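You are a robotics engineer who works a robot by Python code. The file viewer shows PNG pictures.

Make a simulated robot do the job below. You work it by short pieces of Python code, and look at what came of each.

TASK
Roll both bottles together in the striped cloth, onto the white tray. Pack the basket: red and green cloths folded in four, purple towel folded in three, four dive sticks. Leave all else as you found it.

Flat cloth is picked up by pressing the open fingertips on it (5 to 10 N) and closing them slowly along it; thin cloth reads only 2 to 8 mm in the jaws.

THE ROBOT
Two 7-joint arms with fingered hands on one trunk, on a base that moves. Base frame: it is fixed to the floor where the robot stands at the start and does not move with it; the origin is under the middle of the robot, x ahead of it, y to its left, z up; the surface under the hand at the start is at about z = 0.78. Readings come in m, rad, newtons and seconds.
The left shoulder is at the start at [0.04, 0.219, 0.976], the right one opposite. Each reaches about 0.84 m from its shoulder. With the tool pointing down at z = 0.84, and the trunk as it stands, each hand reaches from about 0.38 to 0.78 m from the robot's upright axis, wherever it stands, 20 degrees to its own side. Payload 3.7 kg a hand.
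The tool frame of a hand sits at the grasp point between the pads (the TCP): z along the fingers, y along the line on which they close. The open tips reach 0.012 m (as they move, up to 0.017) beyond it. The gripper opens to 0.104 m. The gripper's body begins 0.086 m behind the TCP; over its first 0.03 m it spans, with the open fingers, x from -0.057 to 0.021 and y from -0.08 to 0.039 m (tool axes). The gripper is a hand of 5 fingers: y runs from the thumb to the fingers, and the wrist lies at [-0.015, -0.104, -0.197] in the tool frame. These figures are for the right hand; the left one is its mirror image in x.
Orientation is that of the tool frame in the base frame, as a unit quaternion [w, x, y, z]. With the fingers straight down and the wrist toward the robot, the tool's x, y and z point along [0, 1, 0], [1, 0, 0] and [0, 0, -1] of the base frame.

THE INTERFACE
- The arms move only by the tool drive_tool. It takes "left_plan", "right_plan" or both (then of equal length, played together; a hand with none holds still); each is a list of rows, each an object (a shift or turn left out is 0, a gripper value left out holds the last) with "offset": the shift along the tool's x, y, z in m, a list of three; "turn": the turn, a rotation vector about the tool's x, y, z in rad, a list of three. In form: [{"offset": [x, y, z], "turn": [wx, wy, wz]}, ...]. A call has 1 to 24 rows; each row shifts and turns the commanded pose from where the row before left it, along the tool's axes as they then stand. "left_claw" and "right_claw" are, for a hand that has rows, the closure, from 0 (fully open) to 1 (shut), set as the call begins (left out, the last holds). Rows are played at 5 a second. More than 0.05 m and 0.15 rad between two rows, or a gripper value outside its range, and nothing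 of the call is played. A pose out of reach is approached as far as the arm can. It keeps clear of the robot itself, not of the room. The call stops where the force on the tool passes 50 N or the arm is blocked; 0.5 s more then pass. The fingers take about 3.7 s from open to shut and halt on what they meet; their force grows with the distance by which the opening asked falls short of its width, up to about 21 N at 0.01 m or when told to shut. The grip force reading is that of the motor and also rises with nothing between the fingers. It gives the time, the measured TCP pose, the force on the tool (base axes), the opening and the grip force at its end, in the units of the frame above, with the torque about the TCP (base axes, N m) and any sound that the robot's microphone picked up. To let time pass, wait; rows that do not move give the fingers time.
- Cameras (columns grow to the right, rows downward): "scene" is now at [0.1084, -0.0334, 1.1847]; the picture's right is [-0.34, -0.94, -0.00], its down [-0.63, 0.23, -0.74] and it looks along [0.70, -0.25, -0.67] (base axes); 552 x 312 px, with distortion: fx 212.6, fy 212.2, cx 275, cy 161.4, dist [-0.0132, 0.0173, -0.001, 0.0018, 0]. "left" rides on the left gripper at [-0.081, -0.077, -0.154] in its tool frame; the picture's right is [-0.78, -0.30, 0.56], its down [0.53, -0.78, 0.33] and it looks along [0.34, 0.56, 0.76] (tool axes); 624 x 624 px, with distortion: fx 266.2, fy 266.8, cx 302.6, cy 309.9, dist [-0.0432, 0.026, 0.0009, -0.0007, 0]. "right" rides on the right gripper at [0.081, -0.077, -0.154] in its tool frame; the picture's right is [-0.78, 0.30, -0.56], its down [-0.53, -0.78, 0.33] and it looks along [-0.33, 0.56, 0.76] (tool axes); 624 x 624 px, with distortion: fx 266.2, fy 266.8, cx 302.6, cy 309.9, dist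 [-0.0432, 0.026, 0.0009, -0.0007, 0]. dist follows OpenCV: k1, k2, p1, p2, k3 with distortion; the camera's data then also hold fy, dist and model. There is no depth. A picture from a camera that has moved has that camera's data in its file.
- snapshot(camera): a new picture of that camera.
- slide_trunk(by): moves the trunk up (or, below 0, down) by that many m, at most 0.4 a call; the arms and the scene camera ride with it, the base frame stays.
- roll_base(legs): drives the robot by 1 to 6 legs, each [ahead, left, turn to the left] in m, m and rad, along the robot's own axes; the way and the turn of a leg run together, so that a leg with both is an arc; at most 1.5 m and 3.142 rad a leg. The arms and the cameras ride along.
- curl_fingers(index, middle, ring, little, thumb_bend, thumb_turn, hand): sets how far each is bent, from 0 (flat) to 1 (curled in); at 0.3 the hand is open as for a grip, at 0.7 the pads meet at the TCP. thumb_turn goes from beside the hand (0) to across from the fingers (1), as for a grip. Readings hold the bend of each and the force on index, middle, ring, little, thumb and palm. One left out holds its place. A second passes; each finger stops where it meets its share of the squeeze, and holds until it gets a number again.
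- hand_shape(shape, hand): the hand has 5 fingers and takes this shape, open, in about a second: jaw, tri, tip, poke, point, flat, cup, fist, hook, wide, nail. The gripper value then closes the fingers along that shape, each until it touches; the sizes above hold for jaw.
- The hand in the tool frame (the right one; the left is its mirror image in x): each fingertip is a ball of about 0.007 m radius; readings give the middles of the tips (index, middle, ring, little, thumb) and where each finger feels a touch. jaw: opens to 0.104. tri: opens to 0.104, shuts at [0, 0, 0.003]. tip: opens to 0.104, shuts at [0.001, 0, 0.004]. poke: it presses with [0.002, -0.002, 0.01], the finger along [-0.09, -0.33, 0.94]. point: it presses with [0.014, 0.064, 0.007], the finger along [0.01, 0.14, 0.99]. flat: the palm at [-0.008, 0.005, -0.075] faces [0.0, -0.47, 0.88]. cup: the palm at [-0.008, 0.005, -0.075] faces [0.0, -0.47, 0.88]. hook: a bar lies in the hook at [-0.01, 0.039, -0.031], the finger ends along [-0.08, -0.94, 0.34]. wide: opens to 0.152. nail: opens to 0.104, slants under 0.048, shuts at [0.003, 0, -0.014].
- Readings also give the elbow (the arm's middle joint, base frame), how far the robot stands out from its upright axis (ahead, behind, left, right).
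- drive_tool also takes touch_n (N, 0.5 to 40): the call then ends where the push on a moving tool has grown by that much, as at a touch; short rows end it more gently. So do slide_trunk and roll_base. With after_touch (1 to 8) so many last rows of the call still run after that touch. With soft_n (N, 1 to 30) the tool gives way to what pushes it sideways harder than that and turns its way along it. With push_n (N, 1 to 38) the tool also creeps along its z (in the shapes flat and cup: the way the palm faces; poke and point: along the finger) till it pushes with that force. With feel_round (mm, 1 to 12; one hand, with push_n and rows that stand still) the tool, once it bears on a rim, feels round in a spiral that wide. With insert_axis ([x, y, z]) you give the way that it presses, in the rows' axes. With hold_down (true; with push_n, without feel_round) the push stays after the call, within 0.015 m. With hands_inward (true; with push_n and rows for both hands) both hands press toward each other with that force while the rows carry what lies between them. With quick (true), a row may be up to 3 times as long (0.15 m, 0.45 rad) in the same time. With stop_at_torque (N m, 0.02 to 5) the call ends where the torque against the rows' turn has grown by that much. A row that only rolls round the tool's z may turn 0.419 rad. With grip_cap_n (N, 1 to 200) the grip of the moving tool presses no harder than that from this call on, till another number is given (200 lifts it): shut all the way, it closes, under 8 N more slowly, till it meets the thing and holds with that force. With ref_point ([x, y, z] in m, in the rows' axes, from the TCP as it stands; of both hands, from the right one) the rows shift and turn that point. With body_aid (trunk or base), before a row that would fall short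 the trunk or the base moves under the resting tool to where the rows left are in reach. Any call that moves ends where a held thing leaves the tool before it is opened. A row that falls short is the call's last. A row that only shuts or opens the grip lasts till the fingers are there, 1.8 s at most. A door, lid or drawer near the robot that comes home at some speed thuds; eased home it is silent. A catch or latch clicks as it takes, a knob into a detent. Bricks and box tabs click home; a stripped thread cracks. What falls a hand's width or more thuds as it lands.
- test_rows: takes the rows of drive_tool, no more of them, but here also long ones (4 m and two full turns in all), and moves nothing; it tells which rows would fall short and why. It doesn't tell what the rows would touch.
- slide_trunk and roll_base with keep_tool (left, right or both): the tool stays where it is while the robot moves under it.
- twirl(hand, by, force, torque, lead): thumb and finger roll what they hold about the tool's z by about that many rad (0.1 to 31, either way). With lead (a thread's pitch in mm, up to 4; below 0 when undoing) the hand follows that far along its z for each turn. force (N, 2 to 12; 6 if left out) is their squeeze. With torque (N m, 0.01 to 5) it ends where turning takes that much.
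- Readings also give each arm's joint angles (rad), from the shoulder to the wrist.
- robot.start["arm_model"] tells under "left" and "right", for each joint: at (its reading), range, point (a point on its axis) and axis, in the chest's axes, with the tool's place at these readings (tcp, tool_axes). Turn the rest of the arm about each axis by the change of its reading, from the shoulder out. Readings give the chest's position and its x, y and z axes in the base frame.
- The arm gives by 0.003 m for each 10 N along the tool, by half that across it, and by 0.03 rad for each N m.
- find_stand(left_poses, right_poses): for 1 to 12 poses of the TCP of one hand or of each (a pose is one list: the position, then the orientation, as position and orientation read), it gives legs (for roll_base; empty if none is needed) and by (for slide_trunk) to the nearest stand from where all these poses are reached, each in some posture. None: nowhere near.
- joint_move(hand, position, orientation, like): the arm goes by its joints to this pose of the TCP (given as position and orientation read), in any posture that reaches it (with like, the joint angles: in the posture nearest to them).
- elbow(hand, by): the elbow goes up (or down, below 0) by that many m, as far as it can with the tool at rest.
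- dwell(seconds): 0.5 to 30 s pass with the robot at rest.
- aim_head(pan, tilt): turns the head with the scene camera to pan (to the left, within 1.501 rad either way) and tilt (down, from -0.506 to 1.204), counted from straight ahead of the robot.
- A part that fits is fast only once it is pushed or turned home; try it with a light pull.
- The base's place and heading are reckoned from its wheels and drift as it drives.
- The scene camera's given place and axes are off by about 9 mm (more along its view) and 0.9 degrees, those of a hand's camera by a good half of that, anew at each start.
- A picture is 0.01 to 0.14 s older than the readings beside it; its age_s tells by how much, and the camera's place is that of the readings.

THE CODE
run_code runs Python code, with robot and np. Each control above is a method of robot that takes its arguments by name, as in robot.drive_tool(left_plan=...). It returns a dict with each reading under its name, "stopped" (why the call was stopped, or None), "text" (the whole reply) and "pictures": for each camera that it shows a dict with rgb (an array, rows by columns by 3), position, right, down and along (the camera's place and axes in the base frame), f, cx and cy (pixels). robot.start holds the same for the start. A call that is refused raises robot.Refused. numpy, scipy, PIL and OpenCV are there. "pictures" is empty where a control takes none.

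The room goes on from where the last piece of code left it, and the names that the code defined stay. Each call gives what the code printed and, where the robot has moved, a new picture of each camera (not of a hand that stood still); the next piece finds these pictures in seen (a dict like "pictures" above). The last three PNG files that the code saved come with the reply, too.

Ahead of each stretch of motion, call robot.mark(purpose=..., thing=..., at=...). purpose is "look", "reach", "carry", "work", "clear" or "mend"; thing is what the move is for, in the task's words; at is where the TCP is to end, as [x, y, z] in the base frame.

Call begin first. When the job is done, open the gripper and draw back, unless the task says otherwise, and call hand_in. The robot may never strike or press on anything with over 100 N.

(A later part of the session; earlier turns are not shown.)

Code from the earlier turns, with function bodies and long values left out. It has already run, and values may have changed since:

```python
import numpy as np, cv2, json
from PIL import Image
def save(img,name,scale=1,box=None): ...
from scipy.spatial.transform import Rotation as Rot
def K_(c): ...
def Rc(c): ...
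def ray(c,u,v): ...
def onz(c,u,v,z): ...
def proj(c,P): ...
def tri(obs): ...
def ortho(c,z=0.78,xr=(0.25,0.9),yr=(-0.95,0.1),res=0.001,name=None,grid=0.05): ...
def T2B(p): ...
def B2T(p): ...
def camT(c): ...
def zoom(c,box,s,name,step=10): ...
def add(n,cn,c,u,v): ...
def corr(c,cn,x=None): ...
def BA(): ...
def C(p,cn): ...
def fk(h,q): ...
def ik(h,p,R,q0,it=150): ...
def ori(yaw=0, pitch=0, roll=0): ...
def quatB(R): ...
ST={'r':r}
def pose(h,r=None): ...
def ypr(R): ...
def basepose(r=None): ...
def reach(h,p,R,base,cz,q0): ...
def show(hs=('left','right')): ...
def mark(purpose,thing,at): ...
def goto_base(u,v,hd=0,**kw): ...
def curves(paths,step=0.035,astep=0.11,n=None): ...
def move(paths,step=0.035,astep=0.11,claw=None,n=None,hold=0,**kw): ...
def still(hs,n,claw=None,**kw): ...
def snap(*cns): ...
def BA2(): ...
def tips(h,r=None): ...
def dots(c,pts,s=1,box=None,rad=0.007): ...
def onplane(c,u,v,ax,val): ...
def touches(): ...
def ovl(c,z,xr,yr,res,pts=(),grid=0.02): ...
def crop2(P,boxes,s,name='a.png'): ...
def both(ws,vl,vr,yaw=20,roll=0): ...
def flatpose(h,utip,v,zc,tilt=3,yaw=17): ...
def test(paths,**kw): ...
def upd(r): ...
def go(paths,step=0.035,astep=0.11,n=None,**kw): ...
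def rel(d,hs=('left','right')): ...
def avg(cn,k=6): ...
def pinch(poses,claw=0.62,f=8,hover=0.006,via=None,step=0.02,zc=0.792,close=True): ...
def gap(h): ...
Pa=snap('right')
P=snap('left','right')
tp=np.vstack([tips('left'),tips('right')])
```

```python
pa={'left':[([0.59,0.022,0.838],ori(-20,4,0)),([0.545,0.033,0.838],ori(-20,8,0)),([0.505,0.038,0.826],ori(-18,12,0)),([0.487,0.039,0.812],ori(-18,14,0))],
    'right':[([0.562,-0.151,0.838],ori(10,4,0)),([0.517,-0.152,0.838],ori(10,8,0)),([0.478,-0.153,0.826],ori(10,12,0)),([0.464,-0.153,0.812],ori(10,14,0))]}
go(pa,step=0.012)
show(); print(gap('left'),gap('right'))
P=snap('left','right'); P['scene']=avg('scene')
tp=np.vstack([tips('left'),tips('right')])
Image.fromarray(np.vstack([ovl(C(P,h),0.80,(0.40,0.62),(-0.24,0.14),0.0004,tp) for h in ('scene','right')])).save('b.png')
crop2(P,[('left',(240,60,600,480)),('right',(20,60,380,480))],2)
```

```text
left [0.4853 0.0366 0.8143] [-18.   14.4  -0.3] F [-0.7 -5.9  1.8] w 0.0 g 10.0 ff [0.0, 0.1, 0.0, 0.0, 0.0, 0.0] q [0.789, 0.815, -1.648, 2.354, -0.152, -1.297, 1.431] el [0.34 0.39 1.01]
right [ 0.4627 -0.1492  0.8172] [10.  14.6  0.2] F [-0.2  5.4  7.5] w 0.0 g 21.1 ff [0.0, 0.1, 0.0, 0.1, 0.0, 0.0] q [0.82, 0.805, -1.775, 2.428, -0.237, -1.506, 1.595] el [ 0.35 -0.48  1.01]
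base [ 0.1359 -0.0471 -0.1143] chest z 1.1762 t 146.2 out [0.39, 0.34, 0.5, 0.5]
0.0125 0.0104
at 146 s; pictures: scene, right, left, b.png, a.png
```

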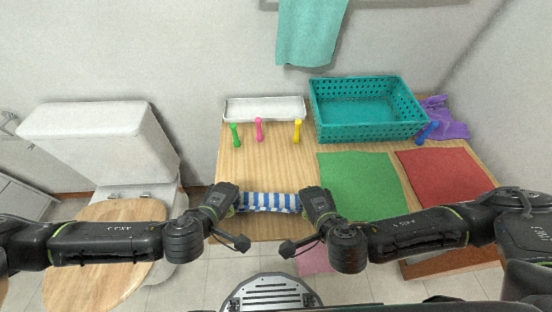

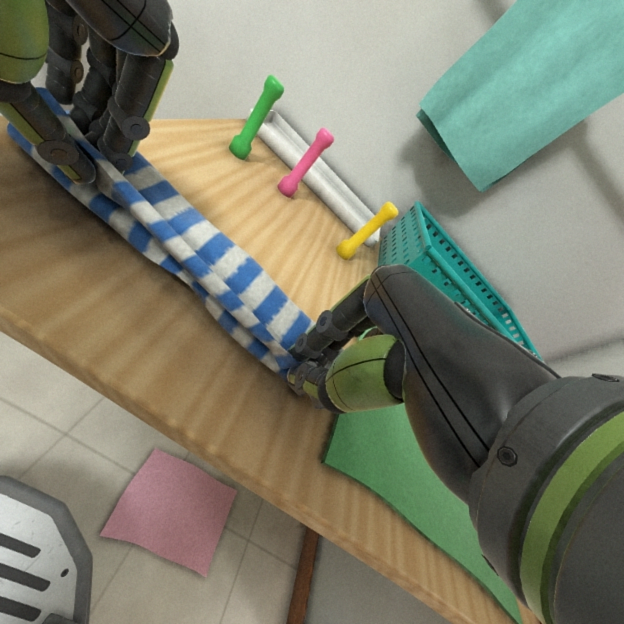

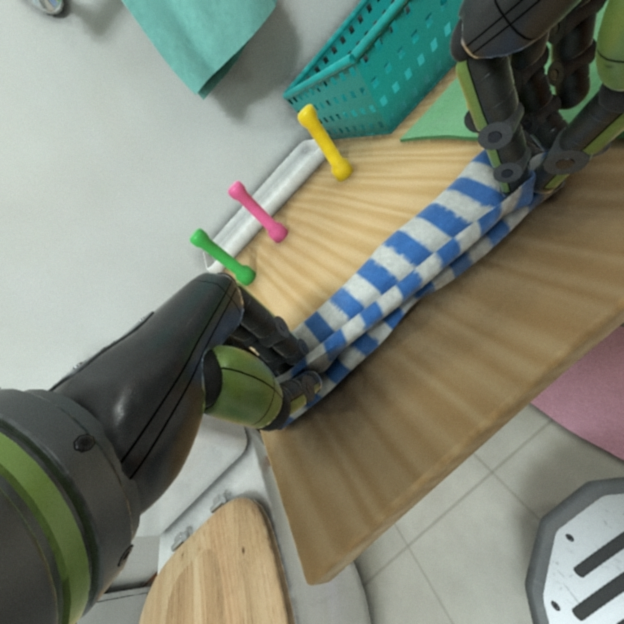

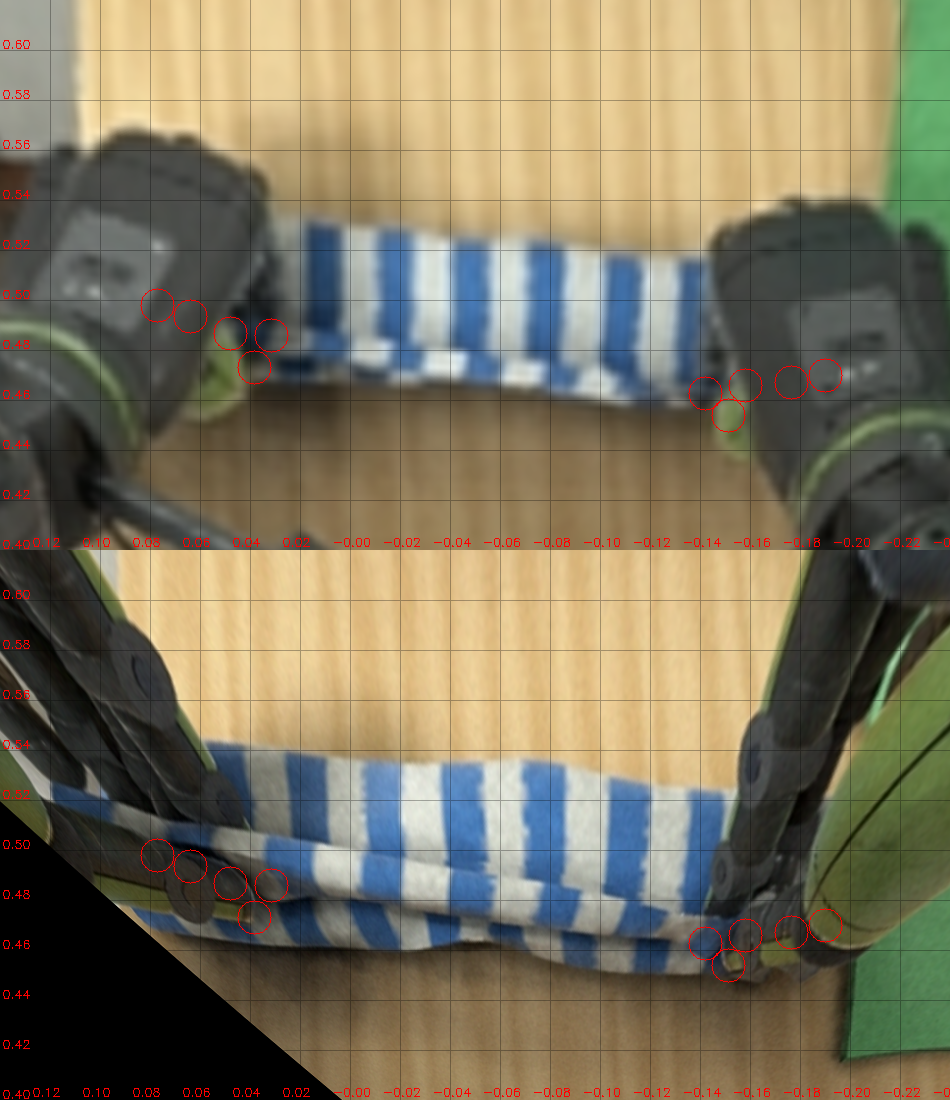

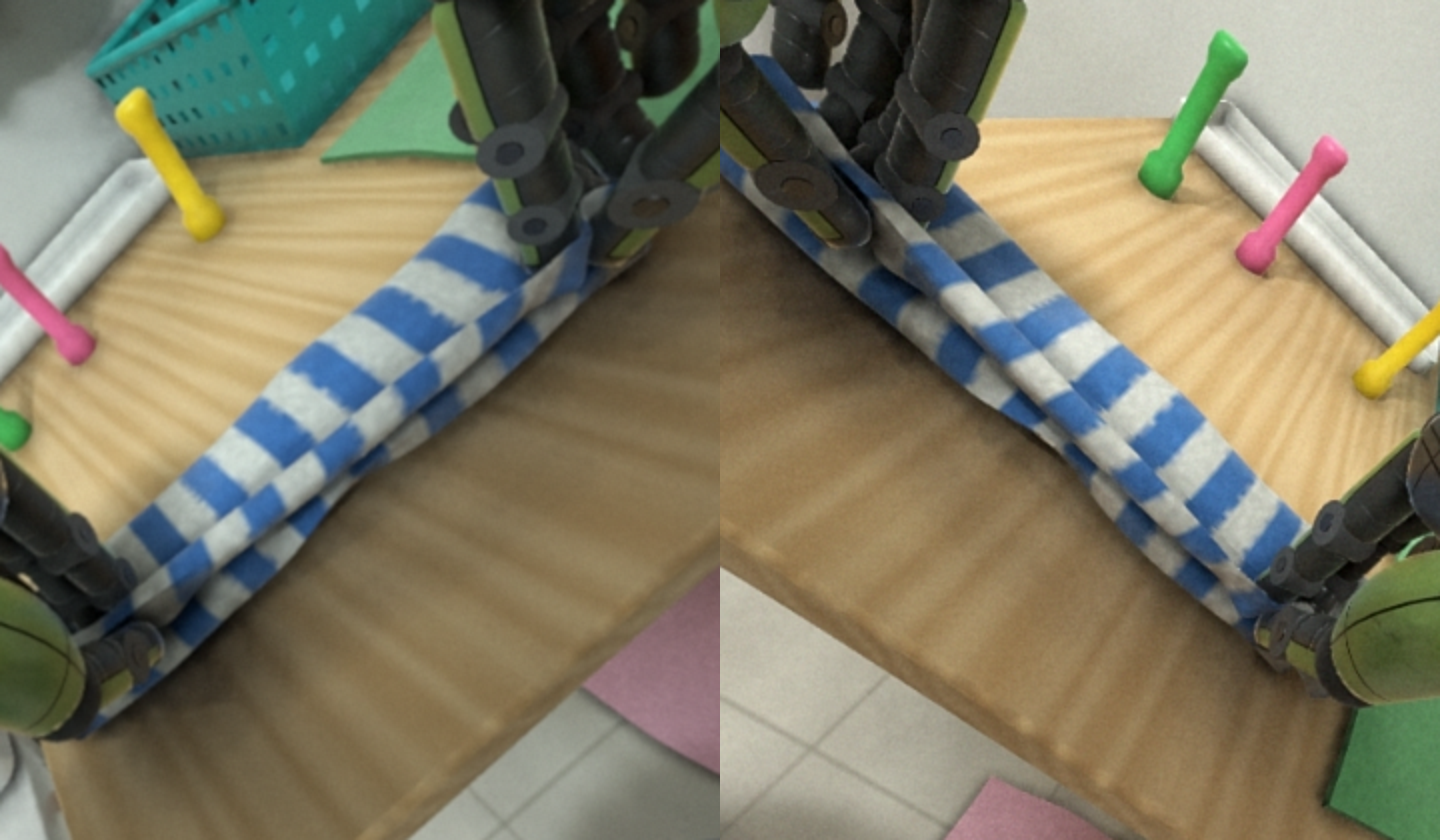

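```python
go({'left':[[0.483,0.032,0.817]],'right':[[0.461,-0.147,0.821]]},n=2)
still(['left','right'],1,claw=0.68,grip_cap_n=200)
P=snap('left','right')
crop2(P,[('left',(240,60,600,480)),('right',(20,60,380,480))],2)
show()
```

```text
left [0.4847 0.0346 0.8145] [-18.   14.1   0.1] F [ 0.2  0.  -0.1] w 0.0341 g 0.2 ff [0.0, 0.0, 0.0, 0.0, 0.0, 0.0] q [0.806, 0.801, -1.665, 2.358, -0.145, -1.319, 1.436] el [0.34 0.39 1.01]
right [ 0.4622 -0.1501  0.8156] [10.  14.1 -0.1] F [-0.2 -0.4  0.3] w 0.0341 g 0.0 ff [0.0, 0.0, 0.0, 0.1, 0.1, 0.0] q [0.819, 0.805, -1.775, 2.429, -0.23, -1.511, 1.59] el [ 0.35 -0.48  1.01]
base [ 0.1359 -0.0471 -0.1143] chest z 1.176 t 150.5 out [0.41, 0.34, 0.5, 0.5]
at 151 s; pictures: scene, right, left, a.png
```

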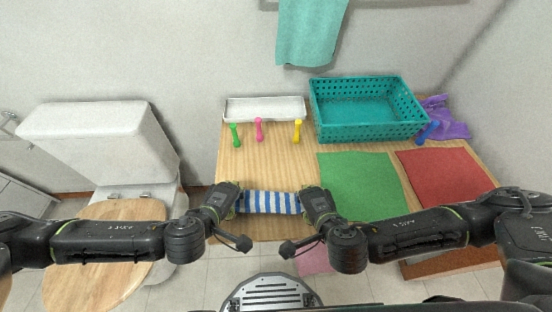

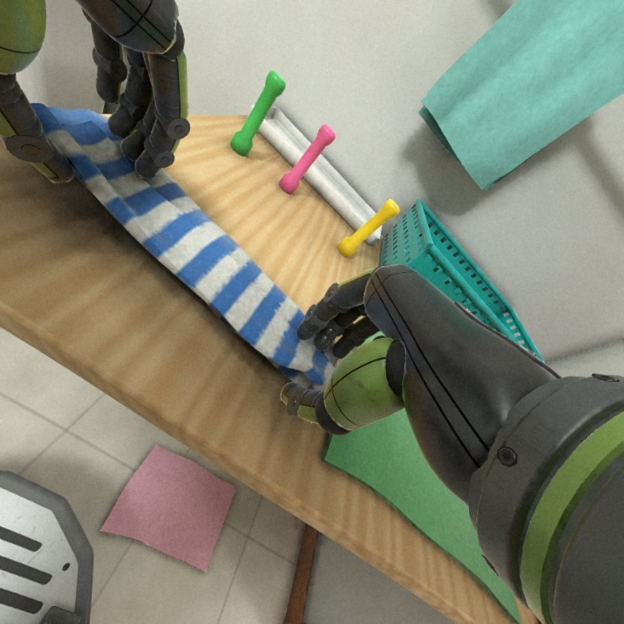

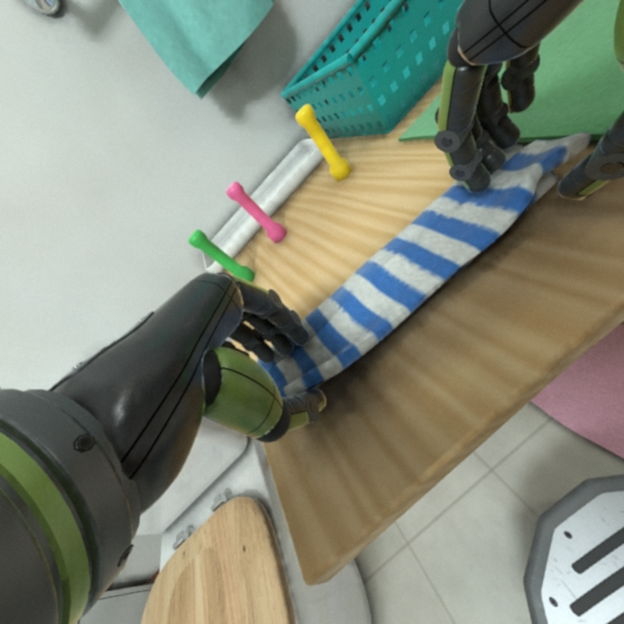

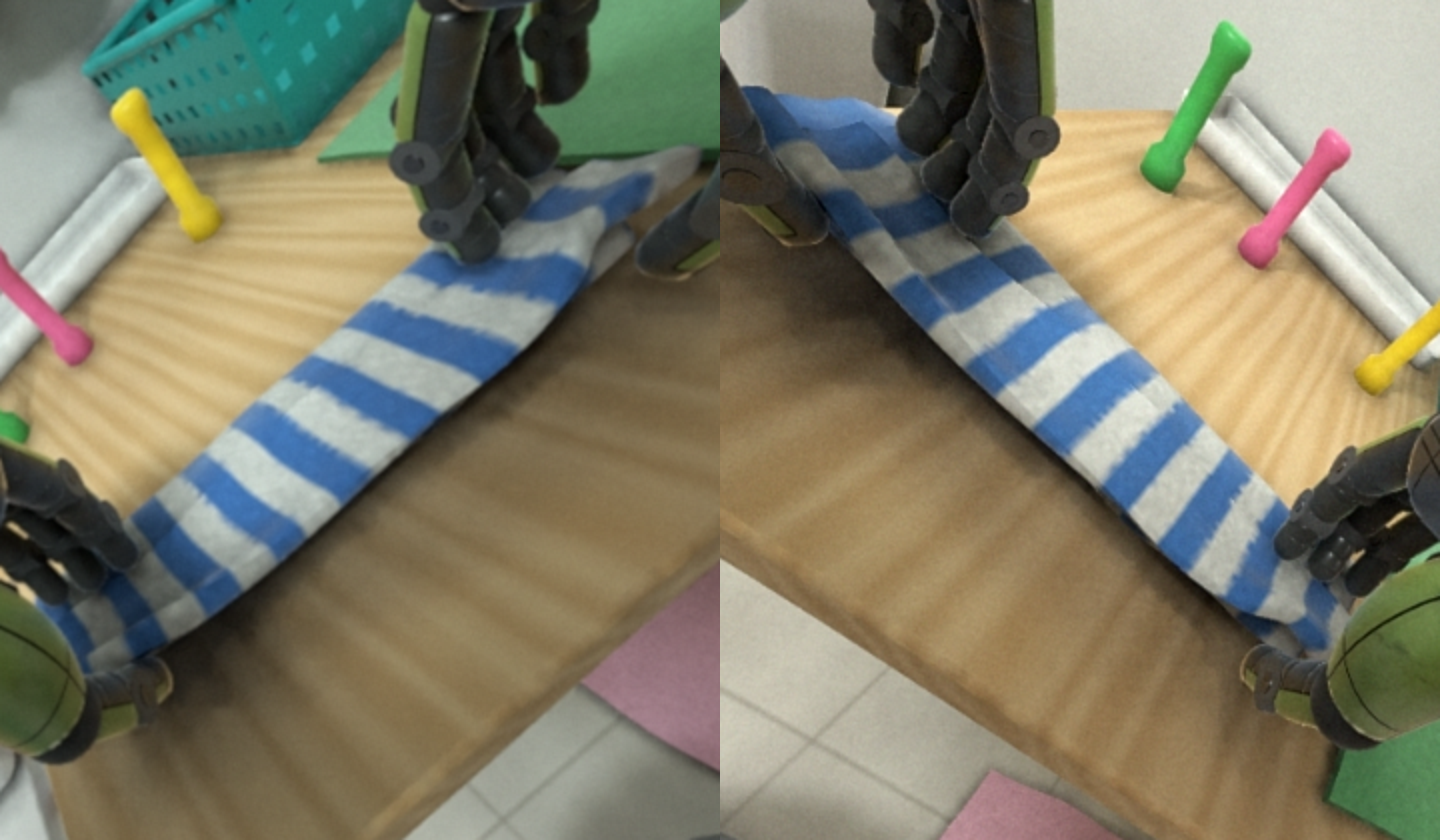

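```python
mark('reach','roll with both bottles',[0.485,-0.128,0.797])
go({'left':[([0.487,0.034,0.83],ori(-18,10,-1)),([0.497,0.033,0.842],ori(-18,4,-4))],'right':[([0.467,-0.147,0.83],ori(11,10,1)),([0.483,-0.13,0.842],ori(12,4,4))]},step=0.005,claw=0.22)
P=snap('left','right'); P['scene']=avg('scene')
tp=np.vstack([tips('left'),tips('right')])
Image.fromarray(np.vstack([ovl(C(P,h),0.795,(0.42,0.58),(-0.24,0.14),0.0004,tp) for h in ('scene','left','right')])).save('b.png')
crop2(P,[('left',(240,60,624,520)),('right',(0,60,380,520))],2)
```

```text
at 153 s; pictures: scene, right, left, b.png, a.png
```

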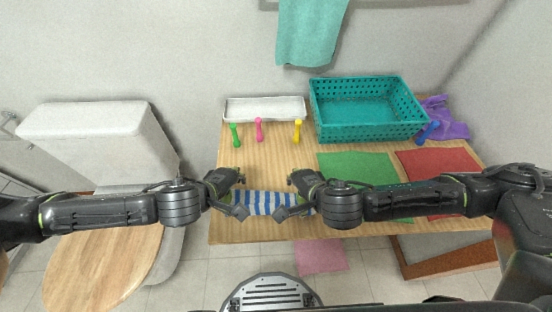

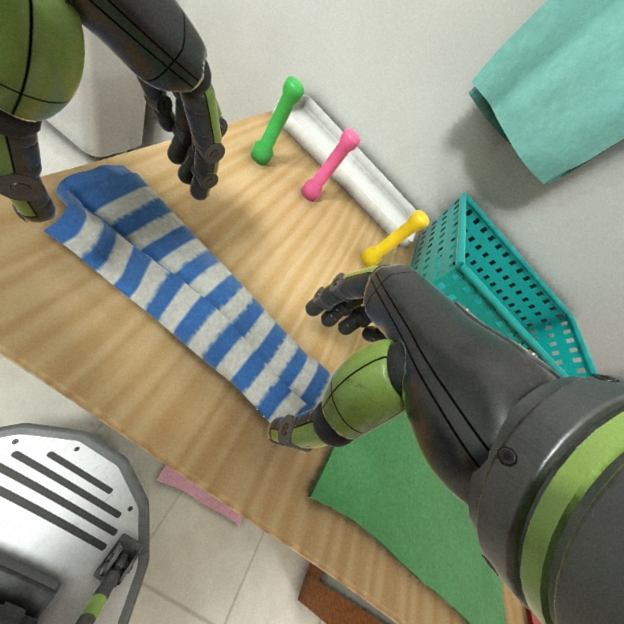

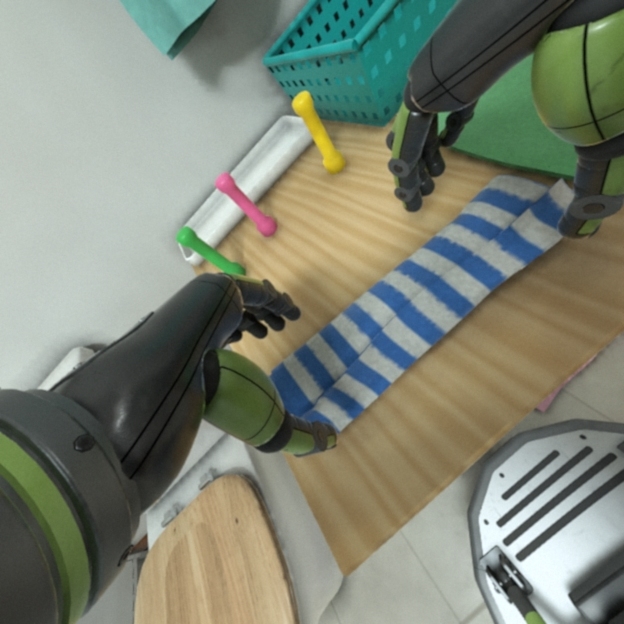

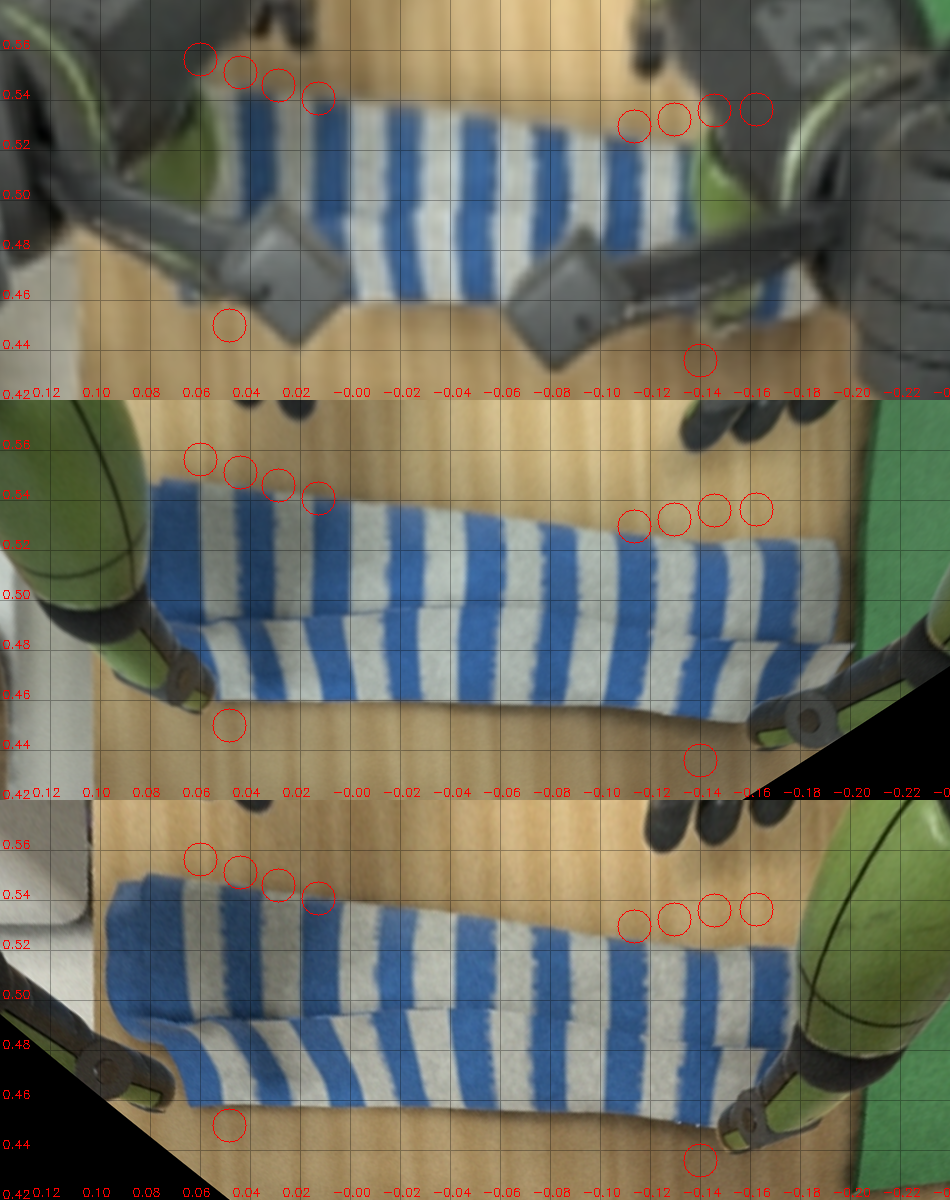

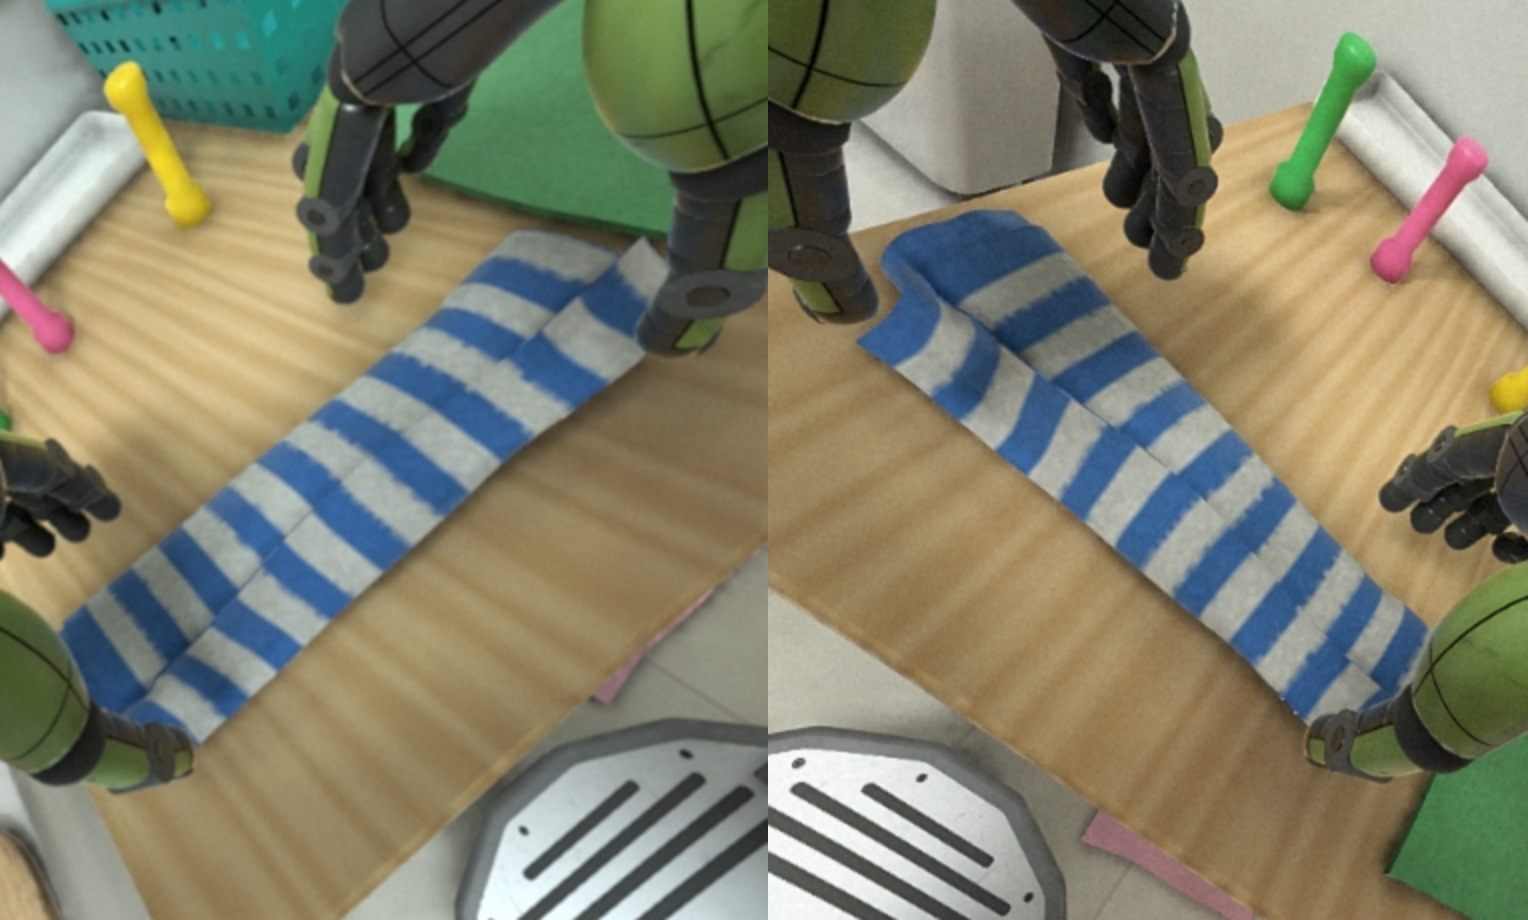

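```python
go({'left':[([0.508,0.030,0.815],ori(-20,3,-4)),[0.509,0.030,0.797]],'right':[([0.488,-0.134,0.815],ori(12,3,4)),[0.489,-0.134,0.797]]},step=0.008,claw=0.17)
still(['left','right'],12,claw=1,grip_cap_n=10)
show(); print(ST['r']['left_fingertips'],ST['r']['right_fingertips'])
P=snap('left','right')
crop2(P,[('left',(240,60,624,520)),('right',(0,60,380,520))],2)
```

```text
left [0.5091 0.0294 0.7975] [-19.7   3.1  -4. ] F [ 0.6 -1.2  3. ] w 0.0306 g 10.3 ff [0.0, 0.2, 0.0, 0.0, 0.0, 0.1] q [0.913, 0.784, -1.592, 2.211, 0.25, -1.152, 1.318] el [0.36 0.38 1.03]
right [ 0.4886 -0.134   0.7974] [12.2  3.1  4.1] F [0.6 1.3 1.3] w 0.0301 g 10.0 ff [0.0, 0.1, 0.0, 0.1, 0.0, 0.1] q [0.906, 0.789, -1.658, 2.288, 0.152, -1.297, 1.501] el [ 0.36 -0.48  1.03]
base [ 0.1359 -0.0471 -0.1143] chest z 1.1762 t 160.4 out [0.44, 0.34, 0.49, 0.49]
[[-0.0065, 0.0176, 0.0041], [0.0105, 0.0141, 0.0044], [0.0278, 0.0119, 0.0011], [0.0429, 0.0437, -0.0117], [-0.0004, -0.036, 0.0035]] [[0.0057, 0.015, 0.0043], [-0.0124, 0.0115, 0.0053], [-0.027, 0.0085, 0.0007], [-0.0429, 0.043, -0.0121], [0.0006, -0.0387, 0.0027]]
at 160 s; pictures: scene, right, left, a.png
```

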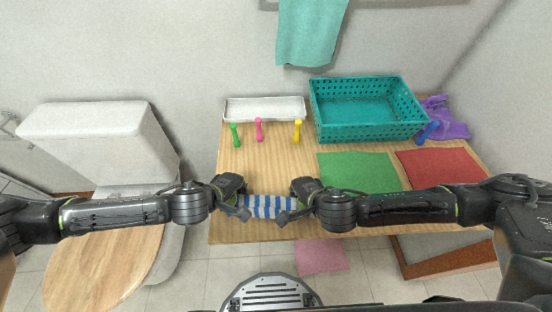

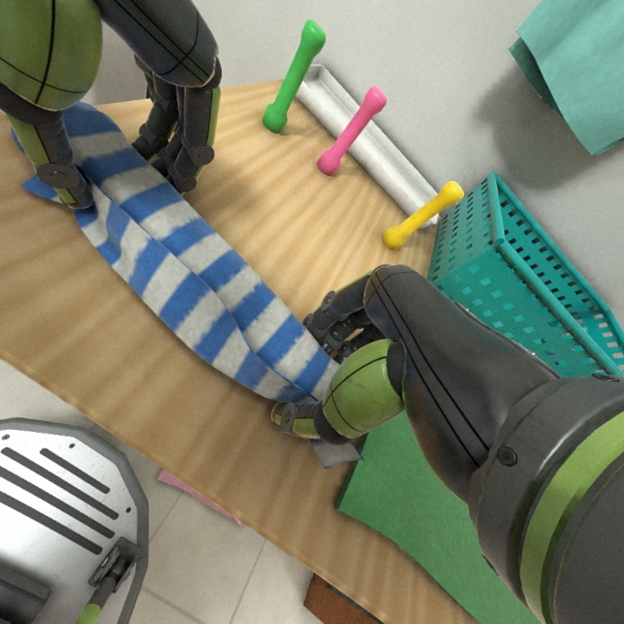

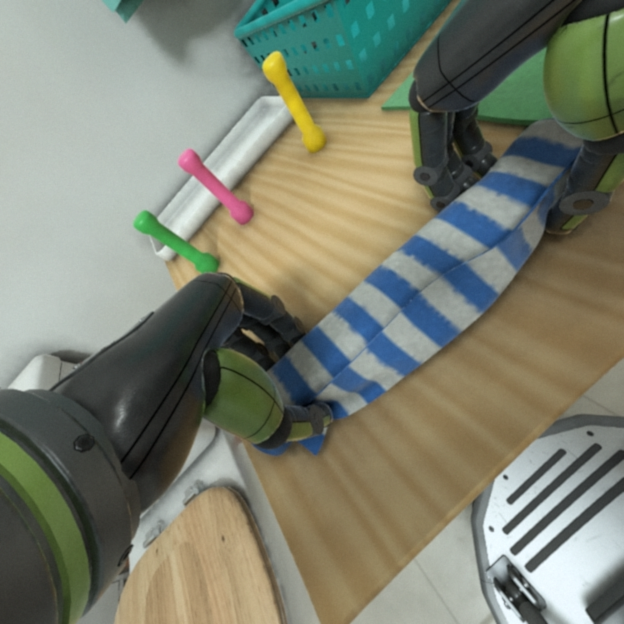

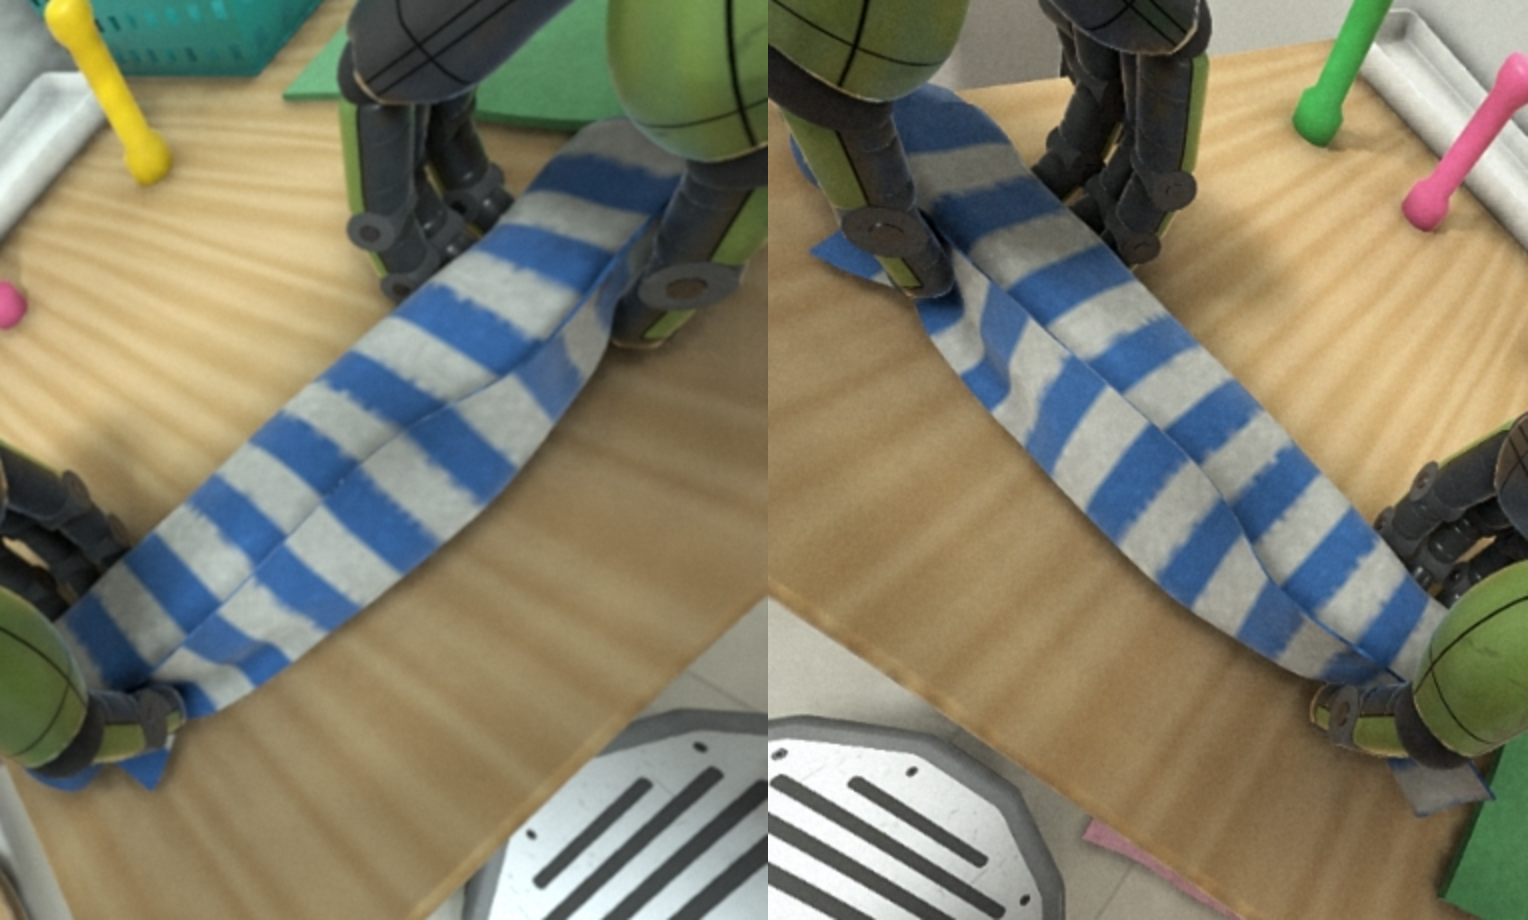

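```python
G={h:pose(h) for h in ('left','right')}; c0=np.array([0.4875,-0.052,0.792])
def rigid(ws,G=G,c0=c0):
    out={h:[] for h in G}
    for c,yaw,pit in ws:
        Rm=Rot.from_euler('y',-pit,degrees=True).as_matrix()@Rot.from_euler('z',yaw,degrees=True).as_matrix()
        for h in G: out[h].append((np.array(c)+Rm@(G[h][0]-c0),Rm@G[h][1]))
    return out
mark('carry','roll with both bottles',[0.895,-0.137,0.80])
go(rigid([([0.492,-0.052,0.82],1,0),([0.54,-0.052,0.90],7,3)]),step=[0.01,0.02])
show(); print(ST['r']['left_fingertips'],ST['r']['right_fingertips'])
P=snap('left','right'); P['scene']=avg('scene')
crop2(P,[('left',(240,60,624,520)),('right',(0,60,380,520))],2)
```

```text
left [0.5509 0.0315 0.9049] [-13.2   5.8  -3.3] F [ 0.  -1.3 -1.1] w 0.0299 g 9.7 ff [0.2, 0.2, 0.1, 0.0, 0.0, 0.0] q [1.124, 0.757, -1.431, 2.302, 0.511, -1.389, 1.328] el [0.4  0.38 1.07]
right [ 0.5505 -0.1334  0.9057] [18.9  6.1  3.1] F [-0.5  1.1 -1.3] w 0.0299 g 9.7 ff [0.1, 0.0, 0.1, 0.0, 0.0, 0.0] q [1.211, 0.836, -1.518, 2.309, 0.559, -1.239, 1.272] el [ 0.39 -0.49  1.1 ]
base [ 0.1359 -0.0471 -0.1143] chest z 1.1749 t 162.7 out [0.48, 0.34, 0.49, 0.5]
[[-0.0065, 0.0176, 0.0041], [0.0105, 0.0141, 0.0044], [0.0273, 0.0109, 0.0005], [0.0429, 0.0437, -0.0117], [-0.0004, -0.036, 0.0035]] [[0.0057, 0.015, 0.0043], [-0.0107, 0.0104, 0.0049], [-0.027, 0.0085, 0.0007], [-0.0429, 0.043, -0.0121], [0.0006, -0.0387, 0.0027]]
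at 163 s; pictures: scene, right, left, a.png
```

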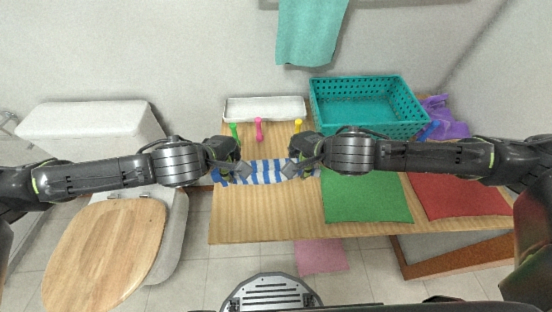

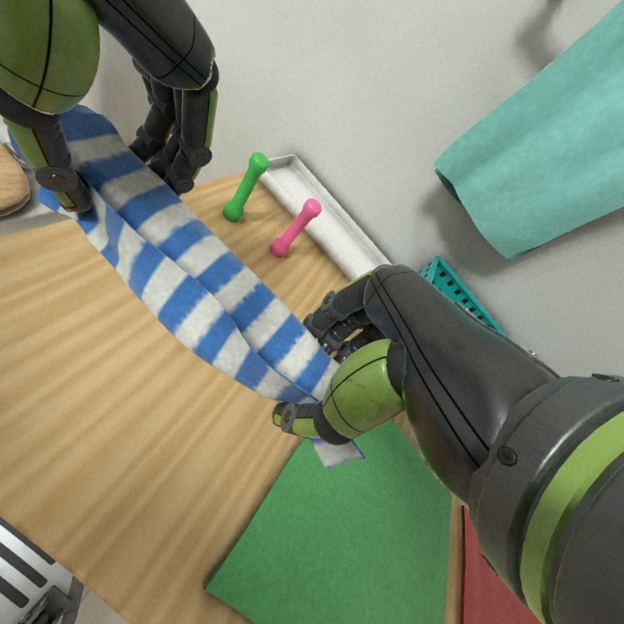

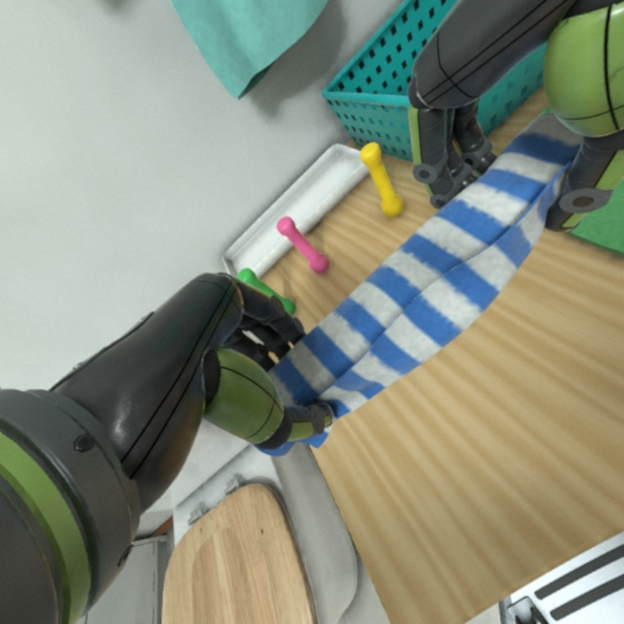

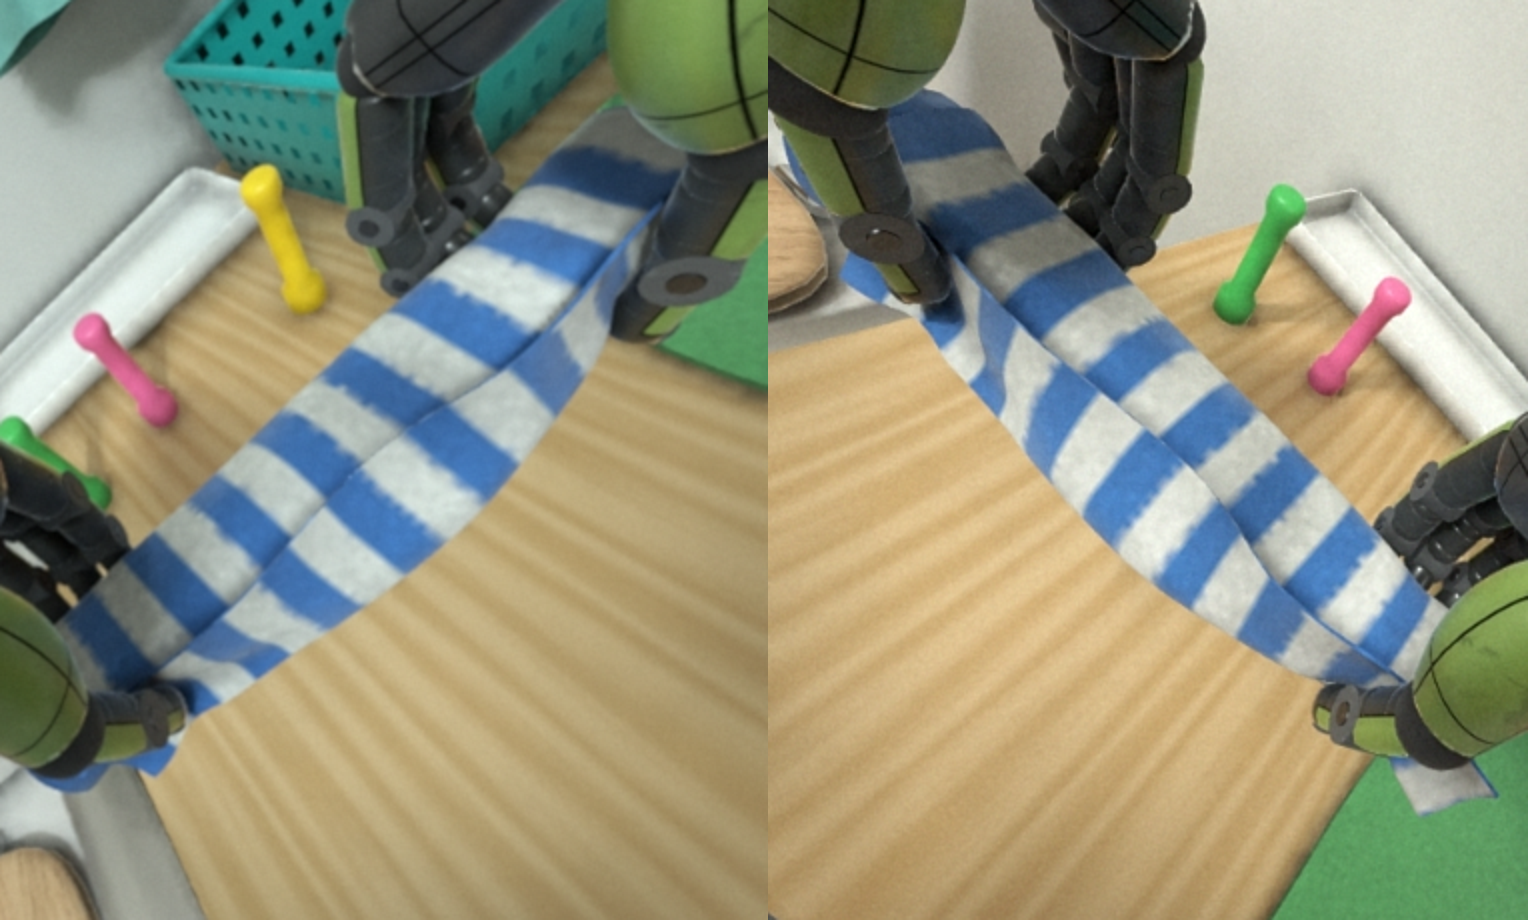

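```python
b=basepose(); goto_base(b[0]+0.035,b[1],b[2])
pa=rigid([([0.66,-0.052,0.935],7.5,6),([0.79,-0.052,0.938],7.5,10),([0.835,-0.052,0.90],7.5,12),([0.875,-0.052,0.85],7.5,12),([0.887,-0.052,0.825],7.5,12)])
go(pa,step=[0.025,0.025,0.02,0.02,0.012])
show()
P=snap('left','right'); P['scene']=avg('scene')
tp=np.vstack([tips('left'),tips('right')])
Image.fromarray(np.vstack([ovl(C(P,h),0.806,(0.80,1.0),(-0.26,0.14),0.0004,tp) for h in ('left','right')])).save('b.png')
crop2(P,[('left',(200,60,624,520)),('right',(0,60,420,520))],2)
```

```text
left [0.8977 0.0312 0.8316] [-12.8  14.4  -1.5] F [-0.4 -1.4 -1.1] w 0.0299 g 9.9 ff [0.2, 0.2, 0.0, 0.1, 0.0, 0.1] q [1.185, 0.227, -1.386, 0.813, 0.731, -0.562, 0.674] el [0.5  0.23 1.06]
right [ 0.8994 -0.1333  0.8319] [20.3 14.3 -0.1] F [-0.3  1.8 -1. ] w 0.0297 g 9.9 ff [0.0, 0.1, 0.1, 0.1, 0.1, 0.1] q [1.232, 0.26, -1.489, 0.78, 1.012, -0.464, 0.407] el [ 0.51 -0.33  1.07]
base [ 0.1714 -0.0463  0.1722] chest z 1.1745 t 168.6 out [0.79, 0.33, 0.34, 0.35]
at 169 s; pictures: scene, right, left, b.png, a.png
```

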